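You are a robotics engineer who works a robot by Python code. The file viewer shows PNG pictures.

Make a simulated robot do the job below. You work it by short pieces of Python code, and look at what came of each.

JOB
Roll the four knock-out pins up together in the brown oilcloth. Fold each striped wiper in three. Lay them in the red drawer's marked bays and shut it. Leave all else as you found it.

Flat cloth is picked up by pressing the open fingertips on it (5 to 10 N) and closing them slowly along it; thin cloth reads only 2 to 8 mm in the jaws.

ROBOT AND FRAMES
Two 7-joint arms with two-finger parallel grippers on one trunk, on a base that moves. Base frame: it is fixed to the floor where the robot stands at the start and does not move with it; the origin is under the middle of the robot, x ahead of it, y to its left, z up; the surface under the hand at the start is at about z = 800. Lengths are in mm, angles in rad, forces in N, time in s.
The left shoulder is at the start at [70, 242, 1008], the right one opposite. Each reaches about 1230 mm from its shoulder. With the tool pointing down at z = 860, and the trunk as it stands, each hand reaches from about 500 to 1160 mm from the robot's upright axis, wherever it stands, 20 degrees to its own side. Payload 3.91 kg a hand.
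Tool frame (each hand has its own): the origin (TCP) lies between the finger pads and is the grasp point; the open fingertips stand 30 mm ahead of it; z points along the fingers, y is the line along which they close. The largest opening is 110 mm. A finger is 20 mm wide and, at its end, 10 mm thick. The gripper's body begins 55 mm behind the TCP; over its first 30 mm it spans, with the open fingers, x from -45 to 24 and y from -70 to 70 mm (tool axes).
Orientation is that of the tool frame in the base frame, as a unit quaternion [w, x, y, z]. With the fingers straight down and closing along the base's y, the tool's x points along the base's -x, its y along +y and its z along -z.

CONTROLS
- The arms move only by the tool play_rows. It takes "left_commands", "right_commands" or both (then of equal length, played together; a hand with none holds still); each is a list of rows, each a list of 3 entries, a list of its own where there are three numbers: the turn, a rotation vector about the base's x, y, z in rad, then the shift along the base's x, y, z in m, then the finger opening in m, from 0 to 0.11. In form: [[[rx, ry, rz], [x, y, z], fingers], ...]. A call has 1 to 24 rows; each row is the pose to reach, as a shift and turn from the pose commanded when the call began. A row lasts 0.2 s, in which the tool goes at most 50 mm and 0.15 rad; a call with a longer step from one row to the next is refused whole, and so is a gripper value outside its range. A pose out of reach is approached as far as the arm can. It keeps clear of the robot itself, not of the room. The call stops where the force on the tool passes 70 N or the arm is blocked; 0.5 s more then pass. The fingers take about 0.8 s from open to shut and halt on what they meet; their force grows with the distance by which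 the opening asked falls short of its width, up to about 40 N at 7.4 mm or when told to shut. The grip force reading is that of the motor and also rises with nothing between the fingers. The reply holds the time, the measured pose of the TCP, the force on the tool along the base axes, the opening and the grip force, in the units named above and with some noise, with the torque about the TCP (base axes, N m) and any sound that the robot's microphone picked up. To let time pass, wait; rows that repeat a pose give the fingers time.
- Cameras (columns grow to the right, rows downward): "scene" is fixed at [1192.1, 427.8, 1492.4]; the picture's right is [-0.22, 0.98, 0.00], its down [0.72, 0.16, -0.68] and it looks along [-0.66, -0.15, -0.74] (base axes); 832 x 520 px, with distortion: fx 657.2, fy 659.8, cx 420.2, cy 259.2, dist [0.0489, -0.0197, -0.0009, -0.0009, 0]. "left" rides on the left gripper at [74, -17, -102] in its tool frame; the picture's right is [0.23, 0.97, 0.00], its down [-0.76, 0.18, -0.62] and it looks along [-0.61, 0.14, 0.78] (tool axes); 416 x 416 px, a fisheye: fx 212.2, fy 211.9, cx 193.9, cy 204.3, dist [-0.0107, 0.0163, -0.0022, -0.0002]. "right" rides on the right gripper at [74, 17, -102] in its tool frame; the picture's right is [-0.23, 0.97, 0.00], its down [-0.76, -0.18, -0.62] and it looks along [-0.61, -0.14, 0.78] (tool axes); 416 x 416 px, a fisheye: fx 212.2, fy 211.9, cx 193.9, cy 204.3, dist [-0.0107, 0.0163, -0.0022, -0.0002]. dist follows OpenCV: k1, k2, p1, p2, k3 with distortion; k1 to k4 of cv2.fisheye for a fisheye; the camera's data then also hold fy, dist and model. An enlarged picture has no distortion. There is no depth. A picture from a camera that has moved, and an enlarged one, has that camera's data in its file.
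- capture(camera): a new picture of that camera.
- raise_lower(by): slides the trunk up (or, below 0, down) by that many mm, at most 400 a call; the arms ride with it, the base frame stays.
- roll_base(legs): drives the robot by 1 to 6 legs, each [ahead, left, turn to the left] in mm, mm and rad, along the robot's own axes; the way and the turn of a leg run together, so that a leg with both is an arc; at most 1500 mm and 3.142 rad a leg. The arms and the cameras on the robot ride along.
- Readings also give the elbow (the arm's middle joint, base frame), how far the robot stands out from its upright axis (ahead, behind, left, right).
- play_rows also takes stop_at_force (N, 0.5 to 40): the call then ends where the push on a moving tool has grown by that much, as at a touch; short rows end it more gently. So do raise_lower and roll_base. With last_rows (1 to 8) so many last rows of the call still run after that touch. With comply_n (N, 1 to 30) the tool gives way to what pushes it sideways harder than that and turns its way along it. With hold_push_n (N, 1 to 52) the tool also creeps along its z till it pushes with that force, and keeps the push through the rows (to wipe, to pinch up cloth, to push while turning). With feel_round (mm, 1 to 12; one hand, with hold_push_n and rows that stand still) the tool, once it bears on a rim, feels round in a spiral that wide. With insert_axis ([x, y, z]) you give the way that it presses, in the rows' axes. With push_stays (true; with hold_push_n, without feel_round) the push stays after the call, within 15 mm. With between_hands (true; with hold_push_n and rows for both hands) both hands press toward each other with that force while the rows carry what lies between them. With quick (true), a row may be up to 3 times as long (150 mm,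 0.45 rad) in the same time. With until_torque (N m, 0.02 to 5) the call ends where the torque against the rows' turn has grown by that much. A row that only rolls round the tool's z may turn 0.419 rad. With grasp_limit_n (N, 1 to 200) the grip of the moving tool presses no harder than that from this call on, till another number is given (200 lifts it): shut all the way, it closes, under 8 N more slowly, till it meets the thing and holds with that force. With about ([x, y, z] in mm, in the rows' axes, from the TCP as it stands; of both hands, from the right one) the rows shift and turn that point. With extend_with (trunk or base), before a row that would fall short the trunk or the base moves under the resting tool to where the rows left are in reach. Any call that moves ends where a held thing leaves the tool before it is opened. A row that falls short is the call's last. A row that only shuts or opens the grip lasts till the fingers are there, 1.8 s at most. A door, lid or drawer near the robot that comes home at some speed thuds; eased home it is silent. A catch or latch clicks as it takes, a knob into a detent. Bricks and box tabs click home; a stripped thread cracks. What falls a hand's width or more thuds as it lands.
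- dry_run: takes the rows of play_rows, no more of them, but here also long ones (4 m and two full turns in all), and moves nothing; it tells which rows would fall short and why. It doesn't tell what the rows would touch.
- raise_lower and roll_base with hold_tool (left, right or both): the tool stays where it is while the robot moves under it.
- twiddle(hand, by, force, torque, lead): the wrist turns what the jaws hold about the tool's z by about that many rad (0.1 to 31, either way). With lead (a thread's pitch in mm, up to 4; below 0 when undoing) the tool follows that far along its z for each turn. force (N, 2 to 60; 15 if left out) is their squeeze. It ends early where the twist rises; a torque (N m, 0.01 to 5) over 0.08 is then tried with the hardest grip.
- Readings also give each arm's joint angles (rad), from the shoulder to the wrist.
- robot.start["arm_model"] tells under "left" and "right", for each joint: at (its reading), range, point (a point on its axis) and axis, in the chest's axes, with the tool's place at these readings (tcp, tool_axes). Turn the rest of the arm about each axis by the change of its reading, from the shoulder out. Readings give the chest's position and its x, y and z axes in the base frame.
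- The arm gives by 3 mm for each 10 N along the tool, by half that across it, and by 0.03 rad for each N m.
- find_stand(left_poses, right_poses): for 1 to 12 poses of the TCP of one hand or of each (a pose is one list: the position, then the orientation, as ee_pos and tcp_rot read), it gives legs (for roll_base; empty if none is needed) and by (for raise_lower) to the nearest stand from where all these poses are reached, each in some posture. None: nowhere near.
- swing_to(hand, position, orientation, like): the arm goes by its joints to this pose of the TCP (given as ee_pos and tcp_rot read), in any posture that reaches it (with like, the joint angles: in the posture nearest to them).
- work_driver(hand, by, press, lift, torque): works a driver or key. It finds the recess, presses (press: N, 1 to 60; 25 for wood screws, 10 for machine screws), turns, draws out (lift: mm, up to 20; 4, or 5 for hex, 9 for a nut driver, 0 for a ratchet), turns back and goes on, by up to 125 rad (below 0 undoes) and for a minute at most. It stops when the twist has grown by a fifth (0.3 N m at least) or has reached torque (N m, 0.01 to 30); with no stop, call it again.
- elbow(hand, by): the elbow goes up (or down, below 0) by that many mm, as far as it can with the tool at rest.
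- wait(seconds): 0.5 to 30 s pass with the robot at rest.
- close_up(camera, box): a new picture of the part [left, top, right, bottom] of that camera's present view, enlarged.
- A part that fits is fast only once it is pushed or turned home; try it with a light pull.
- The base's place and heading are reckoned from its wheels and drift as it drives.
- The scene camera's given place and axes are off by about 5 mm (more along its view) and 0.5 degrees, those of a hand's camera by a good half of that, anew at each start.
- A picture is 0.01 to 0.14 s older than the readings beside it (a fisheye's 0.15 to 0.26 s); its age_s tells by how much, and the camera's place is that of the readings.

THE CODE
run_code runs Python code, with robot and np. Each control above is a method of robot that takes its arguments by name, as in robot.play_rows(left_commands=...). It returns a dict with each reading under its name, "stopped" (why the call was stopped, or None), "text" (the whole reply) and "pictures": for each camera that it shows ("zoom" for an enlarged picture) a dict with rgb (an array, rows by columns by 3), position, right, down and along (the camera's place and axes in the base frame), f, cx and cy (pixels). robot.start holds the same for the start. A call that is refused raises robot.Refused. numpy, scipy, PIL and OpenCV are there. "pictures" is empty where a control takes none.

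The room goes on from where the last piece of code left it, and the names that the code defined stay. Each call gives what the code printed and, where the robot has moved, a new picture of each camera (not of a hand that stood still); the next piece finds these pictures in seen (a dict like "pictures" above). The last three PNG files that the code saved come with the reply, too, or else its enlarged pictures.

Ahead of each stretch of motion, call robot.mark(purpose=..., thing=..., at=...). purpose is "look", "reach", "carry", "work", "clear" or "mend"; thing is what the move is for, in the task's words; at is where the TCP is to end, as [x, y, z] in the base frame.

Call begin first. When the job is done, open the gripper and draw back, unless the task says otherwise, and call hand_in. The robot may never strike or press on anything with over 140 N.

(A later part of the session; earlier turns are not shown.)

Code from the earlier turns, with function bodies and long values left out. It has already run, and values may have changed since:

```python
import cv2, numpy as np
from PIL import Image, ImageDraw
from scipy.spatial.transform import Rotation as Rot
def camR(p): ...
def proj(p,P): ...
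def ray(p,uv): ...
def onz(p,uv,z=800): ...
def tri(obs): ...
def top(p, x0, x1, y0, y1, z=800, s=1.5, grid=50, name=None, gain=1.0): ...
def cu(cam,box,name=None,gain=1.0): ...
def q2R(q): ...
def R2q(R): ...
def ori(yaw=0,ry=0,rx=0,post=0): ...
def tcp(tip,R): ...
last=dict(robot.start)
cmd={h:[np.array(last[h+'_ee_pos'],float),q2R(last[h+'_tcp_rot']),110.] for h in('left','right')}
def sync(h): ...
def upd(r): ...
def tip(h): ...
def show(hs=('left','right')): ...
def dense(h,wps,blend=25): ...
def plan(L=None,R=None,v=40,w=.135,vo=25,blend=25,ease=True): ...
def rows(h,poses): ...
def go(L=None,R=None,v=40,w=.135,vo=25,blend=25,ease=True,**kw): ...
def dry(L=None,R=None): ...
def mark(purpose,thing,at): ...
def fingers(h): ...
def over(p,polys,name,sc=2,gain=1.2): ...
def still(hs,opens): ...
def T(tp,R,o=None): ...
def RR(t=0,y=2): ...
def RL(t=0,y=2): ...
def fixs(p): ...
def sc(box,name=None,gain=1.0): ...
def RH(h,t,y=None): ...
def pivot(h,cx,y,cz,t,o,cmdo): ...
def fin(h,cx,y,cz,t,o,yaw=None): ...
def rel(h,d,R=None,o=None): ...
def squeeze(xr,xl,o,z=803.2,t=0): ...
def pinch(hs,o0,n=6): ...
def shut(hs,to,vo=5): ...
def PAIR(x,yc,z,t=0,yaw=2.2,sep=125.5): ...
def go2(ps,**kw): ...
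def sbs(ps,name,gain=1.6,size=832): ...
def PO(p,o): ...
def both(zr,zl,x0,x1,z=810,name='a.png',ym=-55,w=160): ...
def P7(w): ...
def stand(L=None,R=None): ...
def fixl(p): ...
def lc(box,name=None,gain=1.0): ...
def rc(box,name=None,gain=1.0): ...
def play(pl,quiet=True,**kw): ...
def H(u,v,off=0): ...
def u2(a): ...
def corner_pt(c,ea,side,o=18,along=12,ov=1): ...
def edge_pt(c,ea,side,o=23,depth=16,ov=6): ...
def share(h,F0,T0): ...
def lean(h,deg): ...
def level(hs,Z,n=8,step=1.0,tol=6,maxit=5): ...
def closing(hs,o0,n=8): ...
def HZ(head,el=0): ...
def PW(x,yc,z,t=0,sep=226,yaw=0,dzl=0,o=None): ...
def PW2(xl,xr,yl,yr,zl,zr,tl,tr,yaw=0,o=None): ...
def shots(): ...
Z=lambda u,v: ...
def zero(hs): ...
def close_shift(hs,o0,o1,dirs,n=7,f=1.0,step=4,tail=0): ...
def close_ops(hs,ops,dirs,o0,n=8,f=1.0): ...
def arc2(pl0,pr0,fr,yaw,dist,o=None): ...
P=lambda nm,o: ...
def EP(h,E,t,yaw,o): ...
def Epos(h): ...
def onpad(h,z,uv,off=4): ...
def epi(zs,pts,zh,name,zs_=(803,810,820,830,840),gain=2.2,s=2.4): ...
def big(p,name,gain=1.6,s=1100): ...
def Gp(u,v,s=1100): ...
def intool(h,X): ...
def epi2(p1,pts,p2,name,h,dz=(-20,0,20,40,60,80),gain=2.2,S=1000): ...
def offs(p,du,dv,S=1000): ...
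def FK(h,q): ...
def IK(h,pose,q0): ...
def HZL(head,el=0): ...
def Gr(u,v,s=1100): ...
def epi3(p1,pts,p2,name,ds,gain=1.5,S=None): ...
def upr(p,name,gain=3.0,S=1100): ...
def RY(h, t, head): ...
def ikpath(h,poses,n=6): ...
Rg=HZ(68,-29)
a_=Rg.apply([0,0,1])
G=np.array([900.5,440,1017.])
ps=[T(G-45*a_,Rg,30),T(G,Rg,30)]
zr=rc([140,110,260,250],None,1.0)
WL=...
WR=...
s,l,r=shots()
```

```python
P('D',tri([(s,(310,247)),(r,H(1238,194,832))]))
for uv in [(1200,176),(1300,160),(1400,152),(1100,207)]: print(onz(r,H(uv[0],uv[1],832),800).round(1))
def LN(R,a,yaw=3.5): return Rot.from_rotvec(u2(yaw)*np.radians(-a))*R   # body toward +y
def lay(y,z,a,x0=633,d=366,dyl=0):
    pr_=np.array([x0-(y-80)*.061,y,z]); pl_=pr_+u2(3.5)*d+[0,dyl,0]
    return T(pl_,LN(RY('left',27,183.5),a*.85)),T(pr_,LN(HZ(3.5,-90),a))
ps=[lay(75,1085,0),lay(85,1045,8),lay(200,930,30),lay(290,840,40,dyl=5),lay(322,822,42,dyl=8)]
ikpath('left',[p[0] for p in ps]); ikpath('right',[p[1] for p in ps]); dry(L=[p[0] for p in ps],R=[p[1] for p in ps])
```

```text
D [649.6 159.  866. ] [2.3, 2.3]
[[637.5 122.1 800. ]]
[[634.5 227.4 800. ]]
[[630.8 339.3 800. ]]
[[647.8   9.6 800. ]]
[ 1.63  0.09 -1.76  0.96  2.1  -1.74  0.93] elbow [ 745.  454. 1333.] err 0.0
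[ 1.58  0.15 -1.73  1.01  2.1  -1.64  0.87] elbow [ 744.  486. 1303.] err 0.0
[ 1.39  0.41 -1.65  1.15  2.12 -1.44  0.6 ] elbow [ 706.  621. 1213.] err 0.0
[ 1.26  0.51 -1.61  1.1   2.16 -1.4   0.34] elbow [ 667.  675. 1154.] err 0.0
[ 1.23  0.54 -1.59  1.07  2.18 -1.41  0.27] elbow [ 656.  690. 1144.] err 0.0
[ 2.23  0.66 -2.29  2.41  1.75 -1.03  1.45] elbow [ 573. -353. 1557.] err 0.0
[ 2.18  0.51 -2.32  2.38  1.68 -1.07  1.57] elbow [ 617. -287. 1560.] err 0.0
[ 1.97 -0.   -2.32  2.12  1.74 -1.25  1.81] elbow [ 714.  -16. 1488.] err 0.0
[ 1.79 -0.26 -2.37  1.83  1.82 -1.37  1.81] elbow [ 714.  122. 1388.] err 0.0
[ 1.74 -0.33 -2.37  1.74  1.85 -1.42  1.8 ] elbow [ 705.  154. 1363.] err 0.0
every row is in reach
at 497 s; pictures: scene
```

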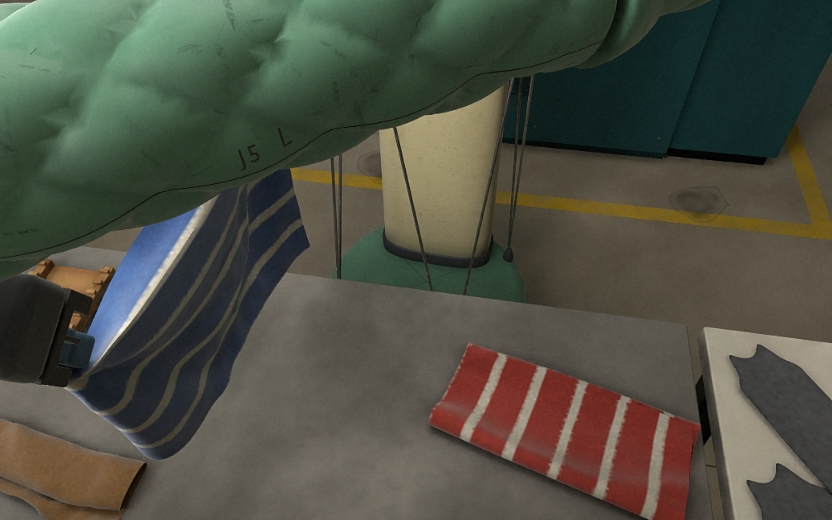

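```python
ps=[lay(48,1082,0,x0=627),lay(92,1053,8,x0=627),lay(128,1025,15,x0=627),lay(215,935,30,x0=627),lay(292,845,40,x0=628,dyl=5),lay(321,823,42,x0=629,dyl=8)]
mark('carry','blue striped wiper: lay it flat with a short edge over the bench front',ps[-1][1][0])
go2(ps,v=[30,20,20,26,26,16],w=.12,blend=15)
robot.wait(seconds=.5); show()
s,l,r=shots()
Image.fromarray(cv2.resize(s['rgb'],None,fx=1.8,fy=1.8,interpolation=cv2.INTER_CUBIC)).save('a.png'); sbs([l,r],'b.png')
```

```text
left tcp [991.9 370.5 844.5] tip [979.3 354.1 822.8] F [-0.9, 0.4, 0.2] open 1.9 gf 39.5 q [ 1.24  0.57 -1.61  1.13  2.17 -1.38  0.3 ] err [-0.4  2.8 -0.2]
right tcp [613.5 342.4 846.2] tip [614.7 322.4 823.9] F [0.8, 0.4, 0.2] open 1.9 gf 40.2 q [ 1.57 -0.17 -2.2   1.78  1.66 -1.65  1.87] err [0.4 1.4 0.9]
at 503 s; pictures: scene, right, left, a.png, b.png
```

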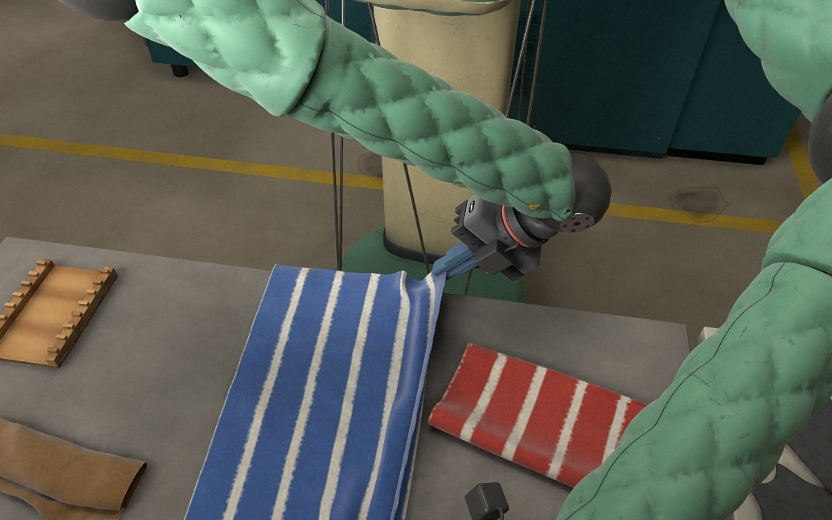

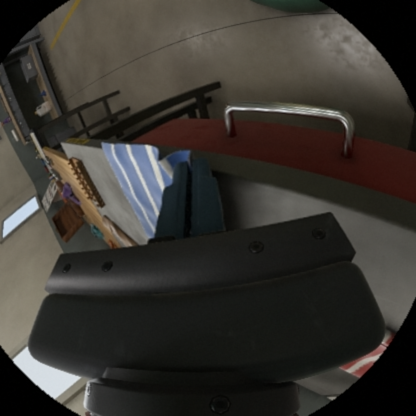

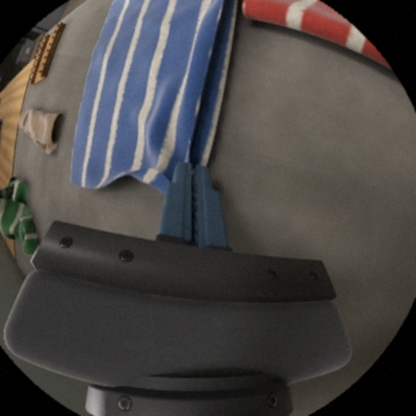

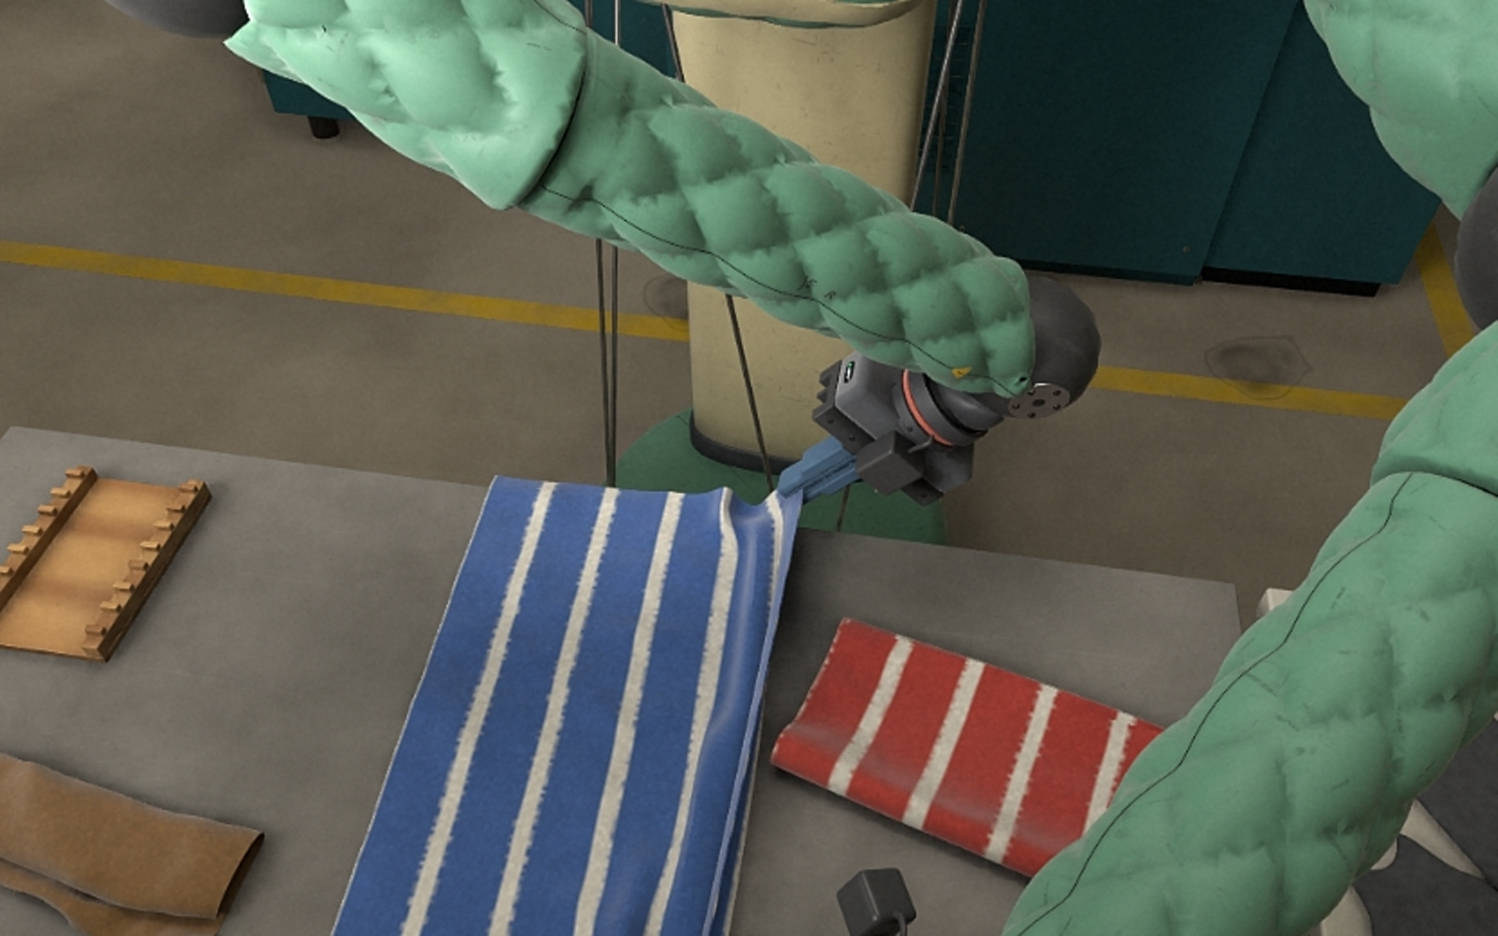

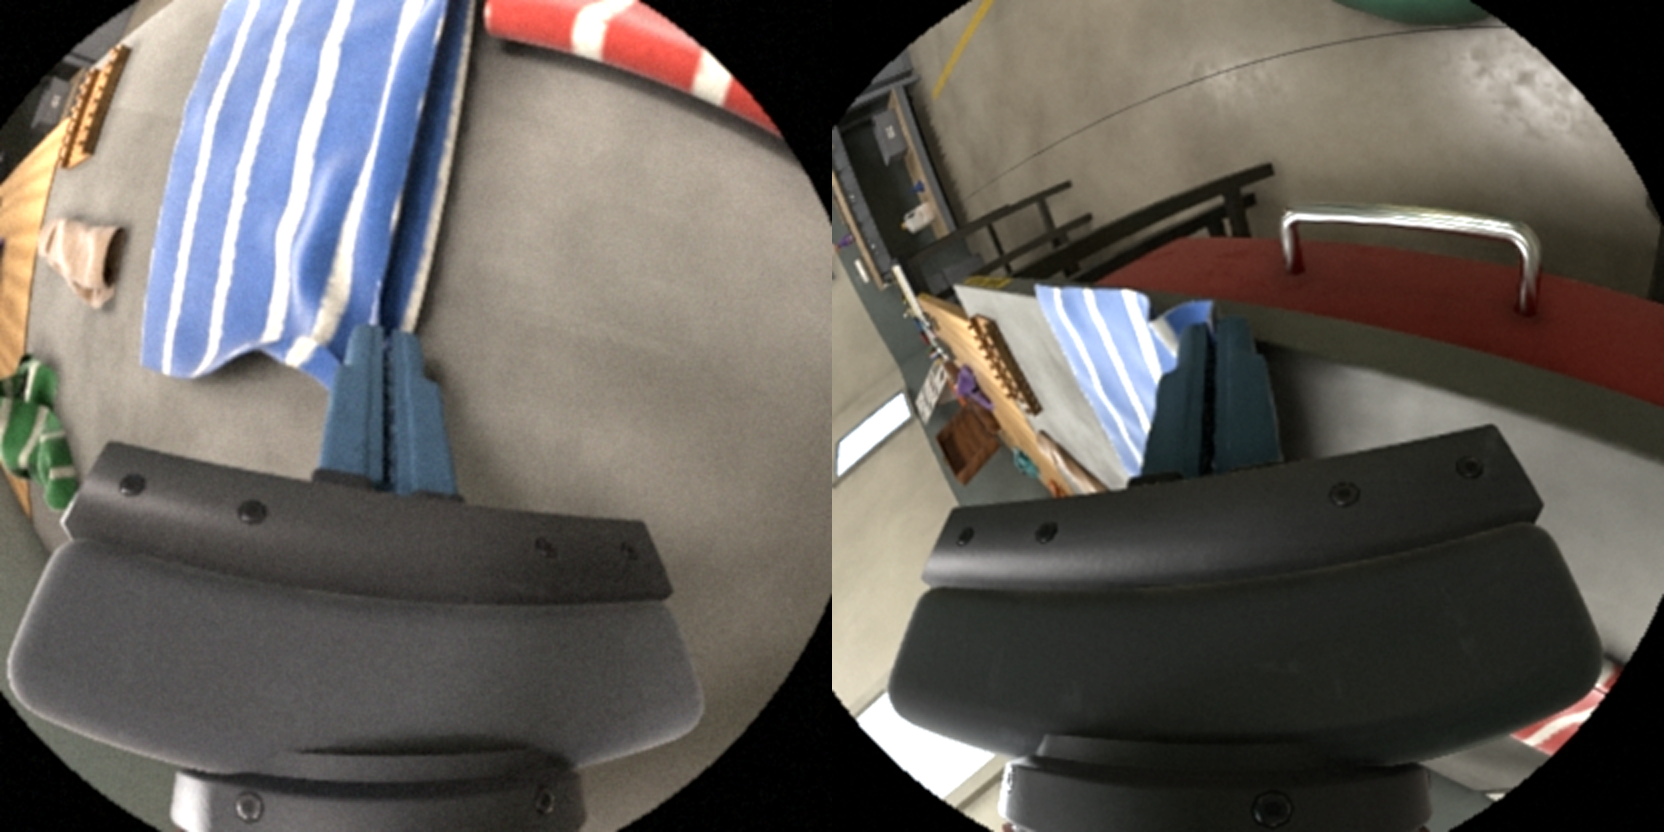

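```python
zs=sc([230,220,500,390],None,1.3)
im1=top(s,560,1060,0,460,z=802,s=2,grid=50,name='a.png',gain=1.4)
im2=top(zs,580,760,60,400,z=802,s=4,grid=20,name='b.png',gain=1.4)
top(l,800,1100,0,460,z=802,s=2.5,grid=50,name='c.png',gain=1.4);
```

```text
at 503 s; pictures: a.png, b.png, c.png
```

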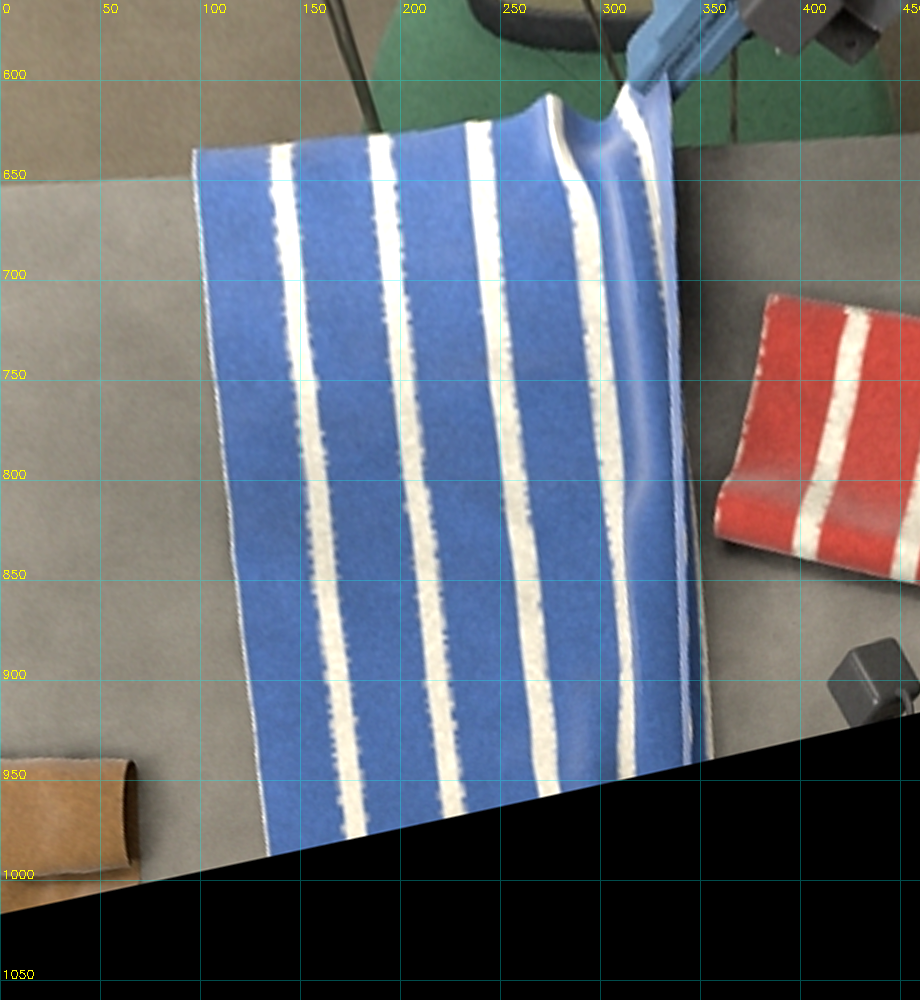

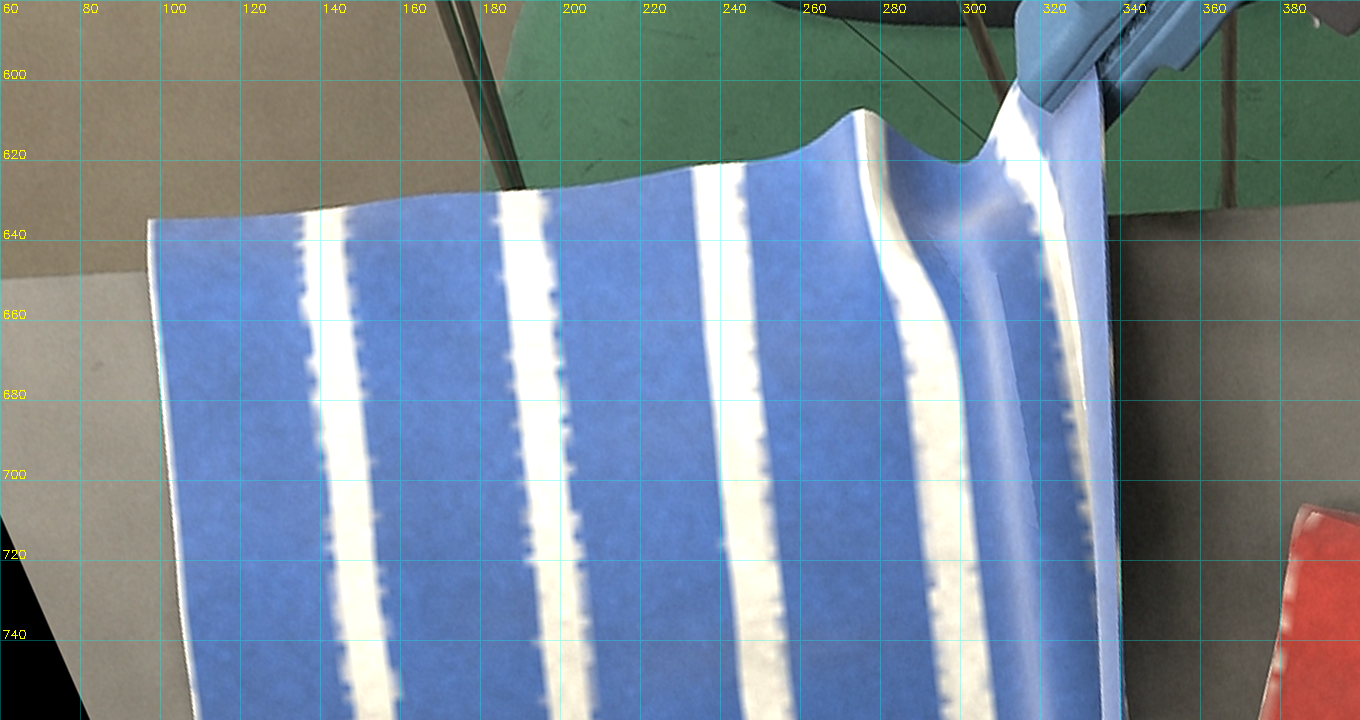

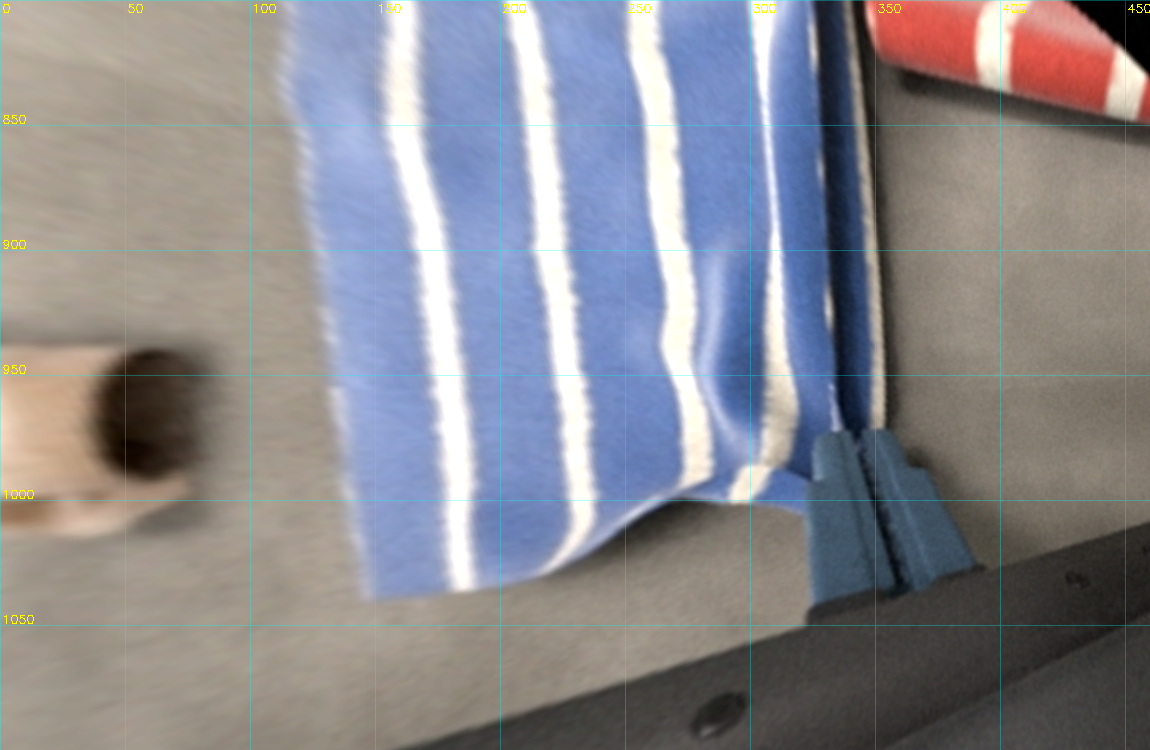

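```python
Rl,Rr=cmd['left'][1],cmd['right'][1]
pl0=cmd['left'][0]+[-2,48,2]; pr0=cmd['right'][0]+[-6,32,0]
mark('carry','blue striped wiper: lay it flat with a short edge over the bench front',pr0)
go(L=[(pl0,Rl,0)],R=[(pr0,Rr,0)],v=16)
al,ar=Rl.apply([0,0,1]),Rr.apply([0,0,1])
mark('clear','blue striped wiper',pr0-40*ar)
go(L=[(pl0,Rl,14)],R=[(pr0,Rr,14)],vo=7,ease=False)
go(L=[(pl0-25*al+[0,8,0],Rl,16),(pl0-60*al+[0,10,10],Rl,22)],R=[(pr0-25*ar+[0,8,0],Rr,16),(pr0-60*ar+[0,5,10],Rr,22)],v=18)
show()
s,l,r=shots()
im1=top(s,560,1060,0,460,z=802,s=2,grid=50,name='a.png',gain=1.4); sbs([l,r],'b.png')
```

```text
left tcp [1015.7  458.8  900.2] tip [1003.   442.4  878.6] F [1.0, 0.6, 0.4] open 21.8 gf 0.0 q [ 1.29  0.64 -1.57  1.08  2.19 -1.52  0.24] err [0.2 0.3 0.1]
right tcp [604.4 418.4 900. ] tip [605.5 398.2 877.8] F [-1.6, 0.1, -0.3] open 21.8 gf 0.0 q [ 1.6  -0.26 -2.09  1.7   1.74 -1.75  1.86] err [-0.2  0.3  0.1]
at 509 s; pictures: scene, right, left, a.png, b.png
```

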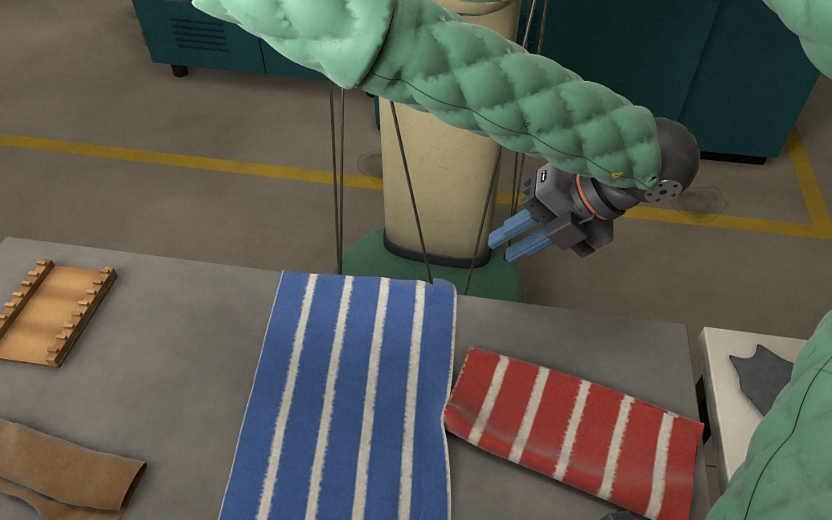

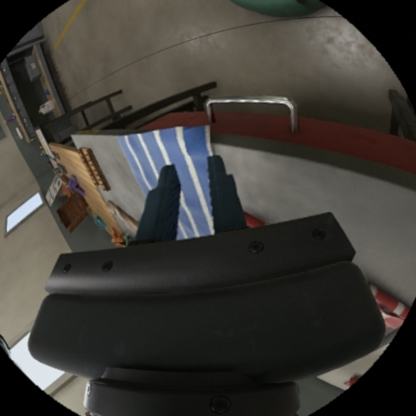

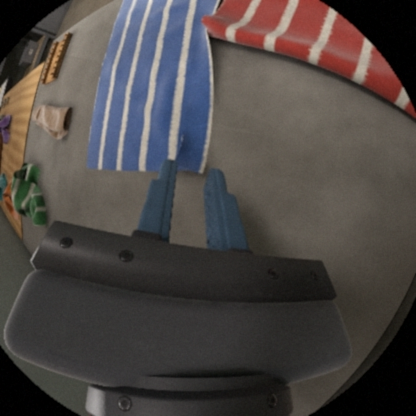

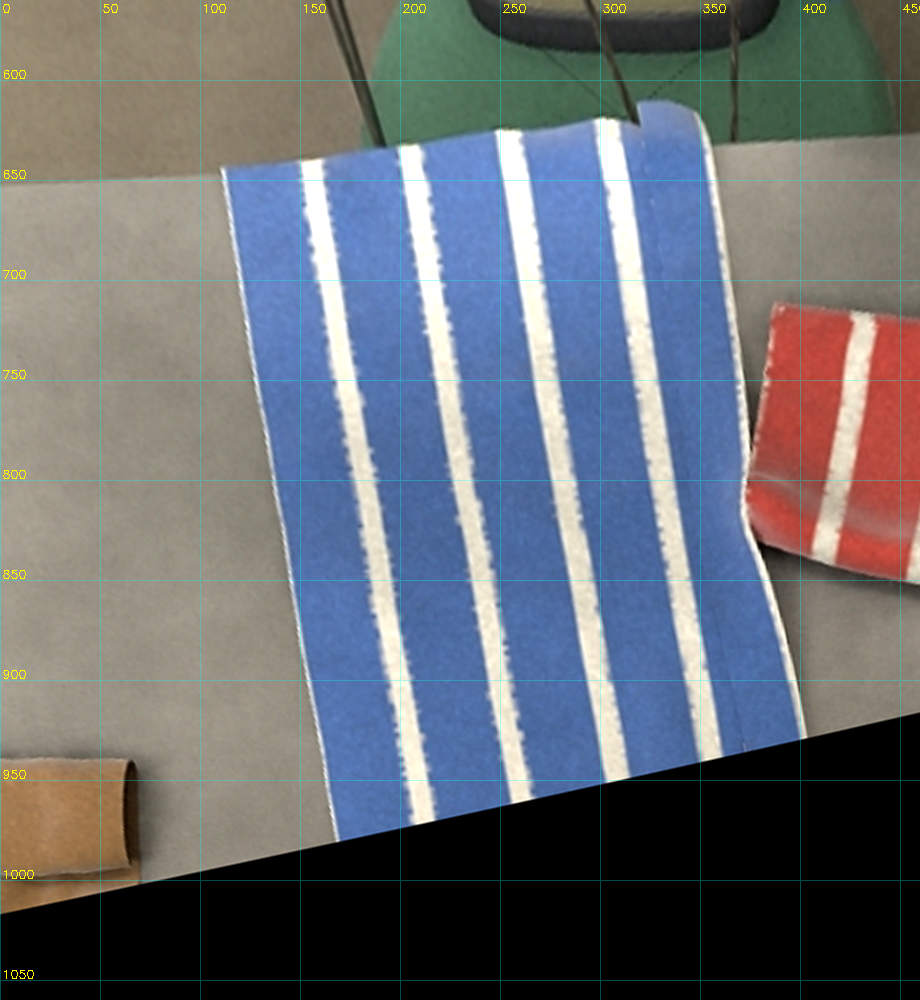

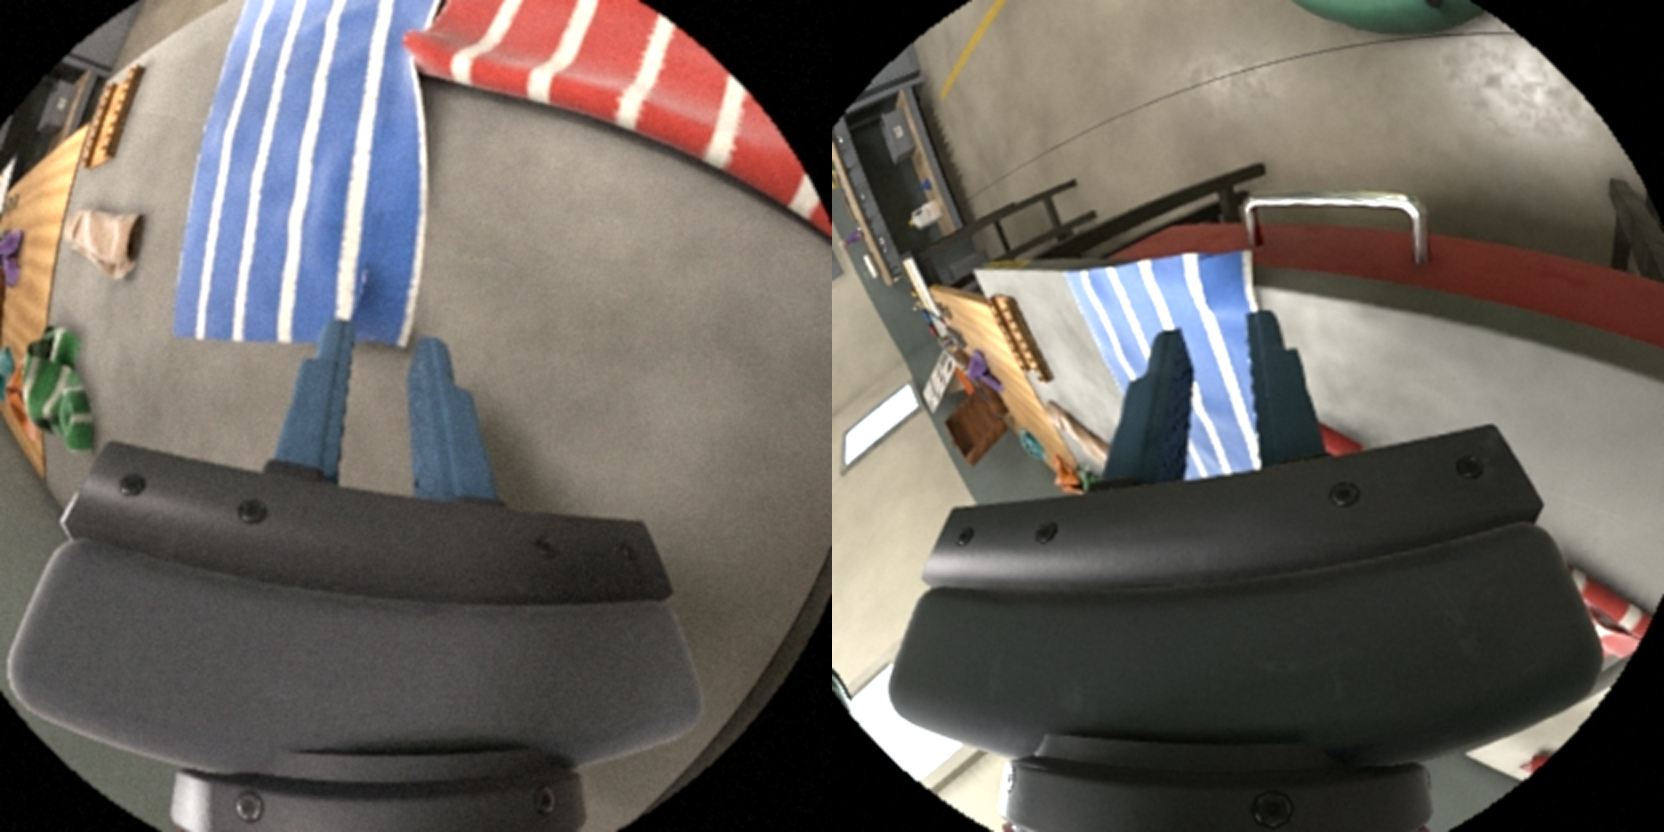

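```python
zs=sc([395,255,485,335],'a.png',1.6)
zr=rc([165,105,235,175],None,1.0); big(zr,'b.png',1.6)
zl=lc([150,60,240,190],None,1.0); big(zl,'c.png',1.6)
```

```text
at 509 s; pictures: a.png, b.png, c.png
```

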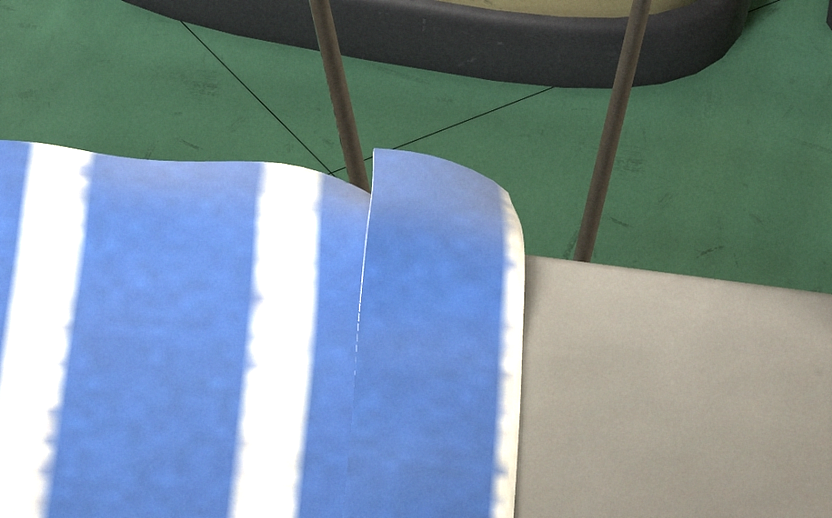

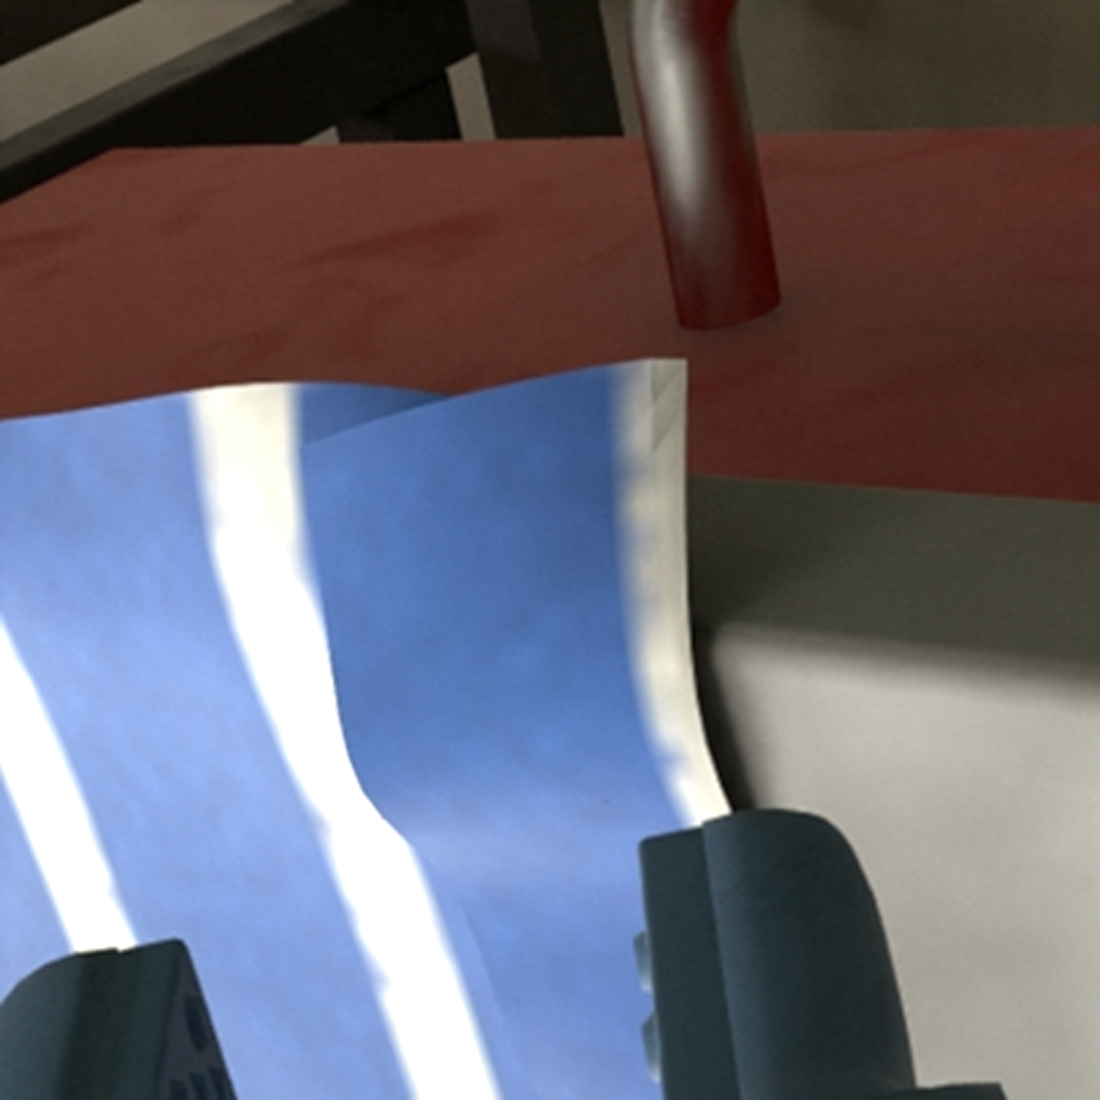

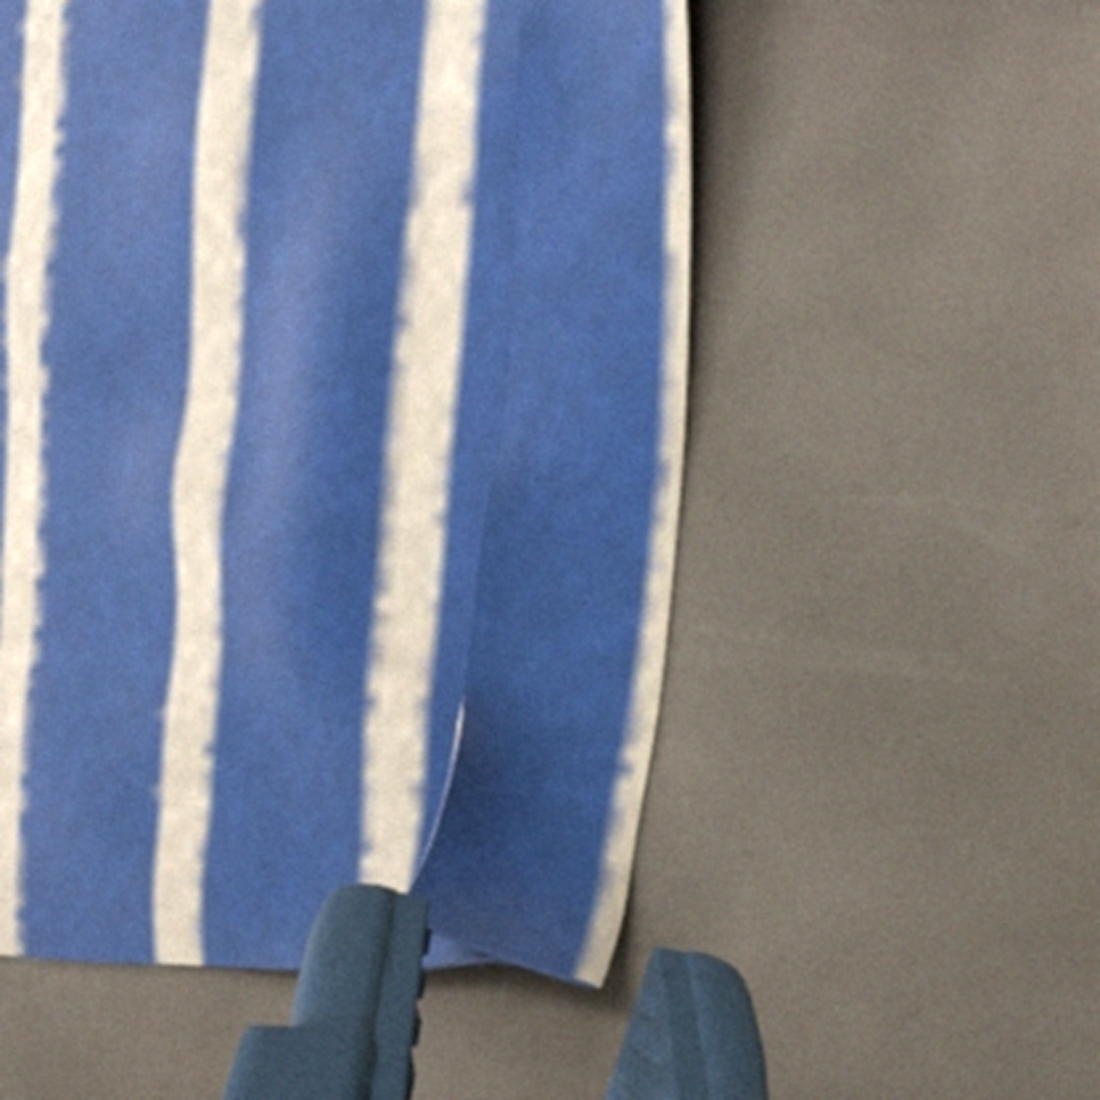

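```python
P('B',tri([(zs,(374,150)),(zr,Gp(307,443))]))
P('fold end',tri([(zs,(510,193)),(zr,Gp(652,360))]))
P('fold end2',tri([(zs,(522,228)),(zr,Gp(686,361))]))
P('stripe2 +y',tri([(zs,(322,173)),(zr,Gp(297,383))]))
P('stripe2 -y',tri([(zs,(262,162)),(zr,Gp(189,393))]))
print(onz(zs,[(525,257),(830,294)],800).round(1))
print(onz(zr,[Gp(720,640),Gp(1090,680)],800).round(1))
```

```text
B [613.8 318.5 806.8] [2.2, 2.2]
fold end [609.1 346.8 795. ] [2.7, 2.7]
fold end2 [611.9 348.5 789.9] [5.2, 5.2]
stripe2 +y [614.1 307.4 796.7] [2.2, 2.2]
stripe2 -y [615.5 294.8 798.5] [2.0, 2.0]
[[631.9 355.8 800. ]
 [627.7 419.  800. ]]
[[627.9 351.  800. ]
 [625.3 385.  800. ]]
at 509 s; pictures: none, as the robot has not moved
```

```python
RLv=RL(-88,5)
WL=[T([860,420,900],RL(-5,55),24),T([680,350,875],RL(-50,15),24),T([596,300,832],RLv,24)]
WR=[T([610,290,885],LN(RR(-8,-55),20),30),T([625,180,860],RR(-35,-10),30),EP('right',[655,134,820],-45,3.5,30)]
ikpath('left',WL); ikpath('right',WR); dry(L=WL,R=WR)
for h,W in(('left',WL),('right',WR)): print([np.round(w[0]-190*w[1].apply([0,0,1])).tolist() for w in W])
```

```text
[ 1.48  0.81 -1.81  1.88  1.33 -1.34  0.51] elbow [ 599.  815. 1258.] err 0.0
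[ 1.42  0.64 -2.21  2.4   0.23 -1.75  0.68] elbow [ 646.  747. 1216.] err 0.0
[ 0.85  0.61 -2.11  2.23 -0.95 -2.01  0.27] elbow [535. 733. 985.] err 0.0
[ 1.65  0.02 -2.1   2.02  1.5  -1.52  1.37] elbow [ 746.  -17. 1330.] err 0.0
[ 1.77  0.11 -2.45  2.36  0.69 -1.38  1.14] elbow [ 740.  -70. 1386.] err 0.0
[ 1.61  0.27 -2.57  2.35  0.22 -1.49  0.93] elbow [ 732. -162. 1296.] err 0.0
every row is in reach
[[849.0, 404.0, 1119.0], [517.0, 306.0, 1016.0], [377.0, 281.0, 840.0]]
[[588.0, 388.0, 1081.0], [501.0, 202.0, 1040.0], [489.0, 124.0, 965.0]]
at 509 s; pictures: scene
```

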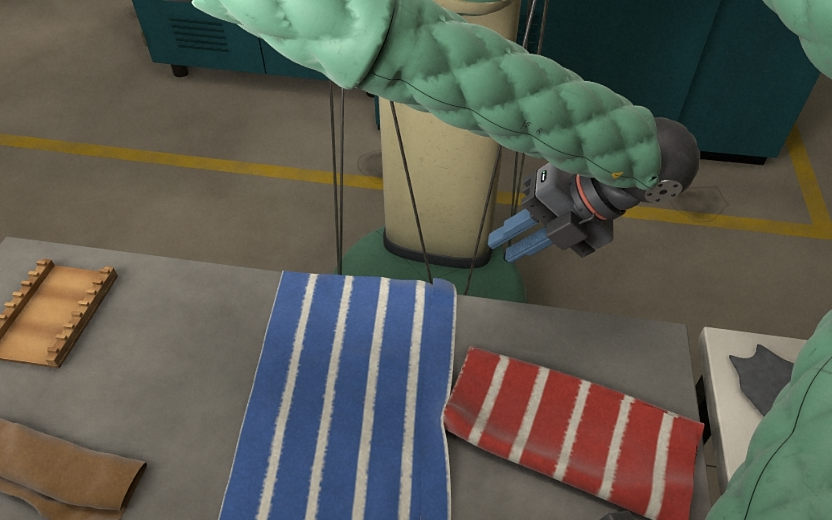

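```python
def RZ(a): return Rot.from_rotvec([0,0,np.radians(a)])
RLv=RL(-88,-6)*RZ(160)
WL=[T([900,430,900],RL(0,40),24),T([780,400,900],RL(-20,5)*RZ(25),24),T([670,340,880],RL(-55,-3)*RZ(95),24),T([596,300,834],RLv,24)]
WR=[T([615,270,885],LN(RR(-8,-55),15),30),T([635,150,860],RR(-32,-10),30),EP('right',[655,134,830],-43,3.5,30),EP('right',[660,134,818],-45,3.5,30)]
ikpath('left',WL); ikpath('right',WR); dry(L=WL,R=WR)
for h,W in(('left',WL),('right',WR)): print([np.round(w[0]-190*w[1].apply([0,0,1])).tolist() for w in W])
print(np.round(RLv.as_matrix().T,2))
```

```text
[ 1.46  0.8  -1.76  1.76  1.43 -1.32  0.11] elbow [ 602.  810. 1250.] err 0.0
[ 1.52  0.89 -1.95  2.19  0.92 -1.23 -0.45] elbow [ 569.  846. 1272.] err 0.0
[ 1.58  0.59 -2.47  2.45 -0.02 -1.58 -0.99] elbow [ 664.  731. 1279.] err 0.0
[ 1.1   0.54 -2.42  2.26 -0.87 -2.01 -2.34] elbow [ 616.  703. 1064.] err 0.0
[ 1.66  0.1  -2.11  2.08  1.45 -1.45  1.37] elbow [ 746.  -58. 1335.] err 0.0
[ 1.78  0.21 -2.47  2.38  0.67 -1.32  1.06] elbow [ 733. -126. 1390.] err 0.0
[ 1.65  0.27 -2.57  2.36  0.26 -1.45  0.94] elbow [ 733. -160. 1317.] err 0.0
[ 1.61  0.27 -2.57  2.34  0.22 -1.48  0.93] elbow [ 732. -164. 1297.] err 0.0
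left hand would fall short: row 3, 4 (row 3: the arm would meet the robot's body; short by 3.0 mm and 0.105 rad; another posture of the arm reaches the last pose; with extend_with the robot looks for a place from which the rows are in reach)
[[900.0, 430.0, 1120.0], [705.0, 393.0, 1107.0], [490.0, 349.0, 1006.0], [377.0, 323.0, 842.0]]
[[594.0, 350.0, 1089.0], [520.0, 170.0, 1047.0], [494.0, 124.0, 981.0], [494.0, 124.0, 963.0]]
[[-0.09 -0.94  0.34]
 [-0.07 -0.34 -0.94]
 [ 0.99 -0.1  -0.03]]
at 509 s; pictures: scene
```

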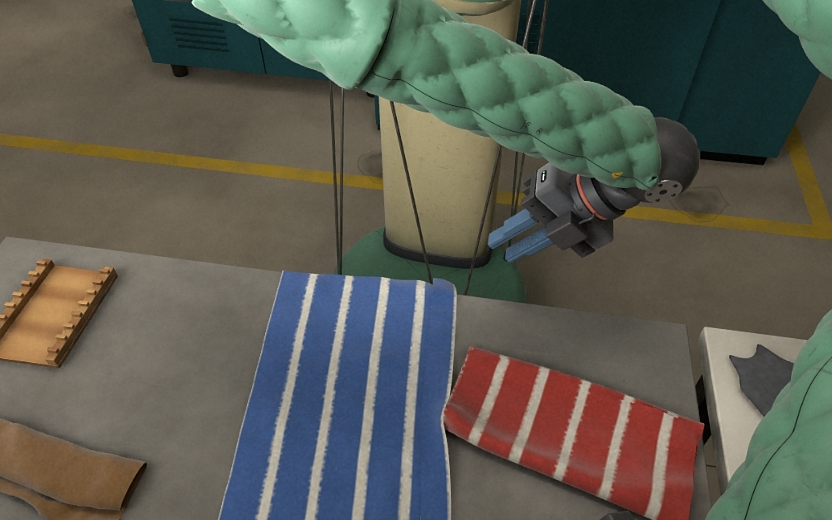

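```python
def dry2(L=None,R=None):
    a={}
    for h,x in(('left',L),('right',R)):
        if x is not None: a[h+'_commands']=rows(h,[(np.array(w[0],float),w[1],50) for w in x])
    return robot.dry_run(**a)['text']
for hd in (-6,-15,-25):
  for yr in (134,60):
    RLv=RL(-88,hd)*RZ(160)
    WL=[T([900,430,900],RL(0,40),24),T([790,400,900],RL(-20,0)*RZ(25),24),T([690,340,875],RL(-55,hd)*RZ(95),24),T([600,300,834],RLv,24)]
    WR=[T([615,270,885],LN(RR(-8,-55),15),30),T([635,yr+15,860],RR(-32,-10),30),EP('right',[655,yr,830],-43,10,30),EP('right',[660,yr,818],-45,10,30)]
    print(hd,yr,dry2(WL,WR)[:150])
```

```text
-6 134 left hand would fall short: row 4 (row 4: the arm would meet the robot's body; short by 11.0 mm and 0.122 rad; another posture of the arm reaches the 
-6 60 left hand would fall short: row 4 (row 4: the arm would meet the robot's body; short by 11.0 mm and 0.122 rad; another posture of the arm reaches the 
-15 134 every row is in reach
-15 60 every row is in reach
-25 134 every row is in reach
-25 60 every row is in reach
at 509 s; pictures: scene
```

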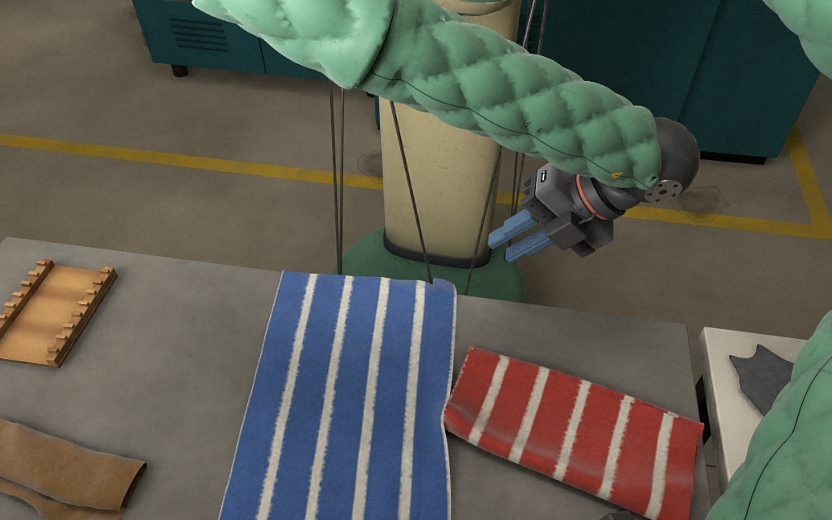

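```python
RLv=RL(-88,-15)*RZ(160)
WL=[T([900,430,900],RL(0,40),24),T([790,400,900],RL(-20,0)*RZ(25),24),T([690,345,878],RL(-55,-15)*RZ(95),24),T([604,305,836],RLv,24)]
WR=[T([615,270,885],LN(RR(-8,-55),15),30),T([635,150,860],RR(-32,-10),30),EP('right',[655,134,830],-43,8,30),EP('right',[662,134,818],-45,8,30)]
mark('reach','blue striped wiper: both corners of the overhanging short edge',WL[-1][0])
go(L=WL,R=WR,v=38,w=.145)
robot.wait(seconds=.5); show(); print(last['left_elbow'],last['right_elbow'])
s,l,r=shots()
zs=sc([395,235,495,325],'a.png',1.6)
zl=lc([140,110,260,240],None,1.0); big(zl,'b.png',1.8)
zr=rc([120,90,280,250],None,1.0); big(zr,'c.png',1.6)
```

```text
left tcp [574.7 312.6 836.9] tip [603.7 305.  835.9] F [0.3, 0.8, -0.1] open 21.8 gf 0.1 q [ 0.89  0.8  -2.14  2.28 -1.1  -1.58 -2.46] err [-0.3 -0.2 -0.1]
right tcp [629.3 129.3 829.5] tip [650.3 132.2 808.3] F [-1.6, -1.6, 1.8] open 31.1 gf 0.2 q [ 1.3   0.61 -2.21  2.35  0.05 -1.49  0.42] err [-1.2 -0.3  0.9]
[495.0, 809.0, 1038.0] [637.0, -326.0, 1164.0]
at 518 s; pictures: scene, right, left, a.png, b.png, c.png
```

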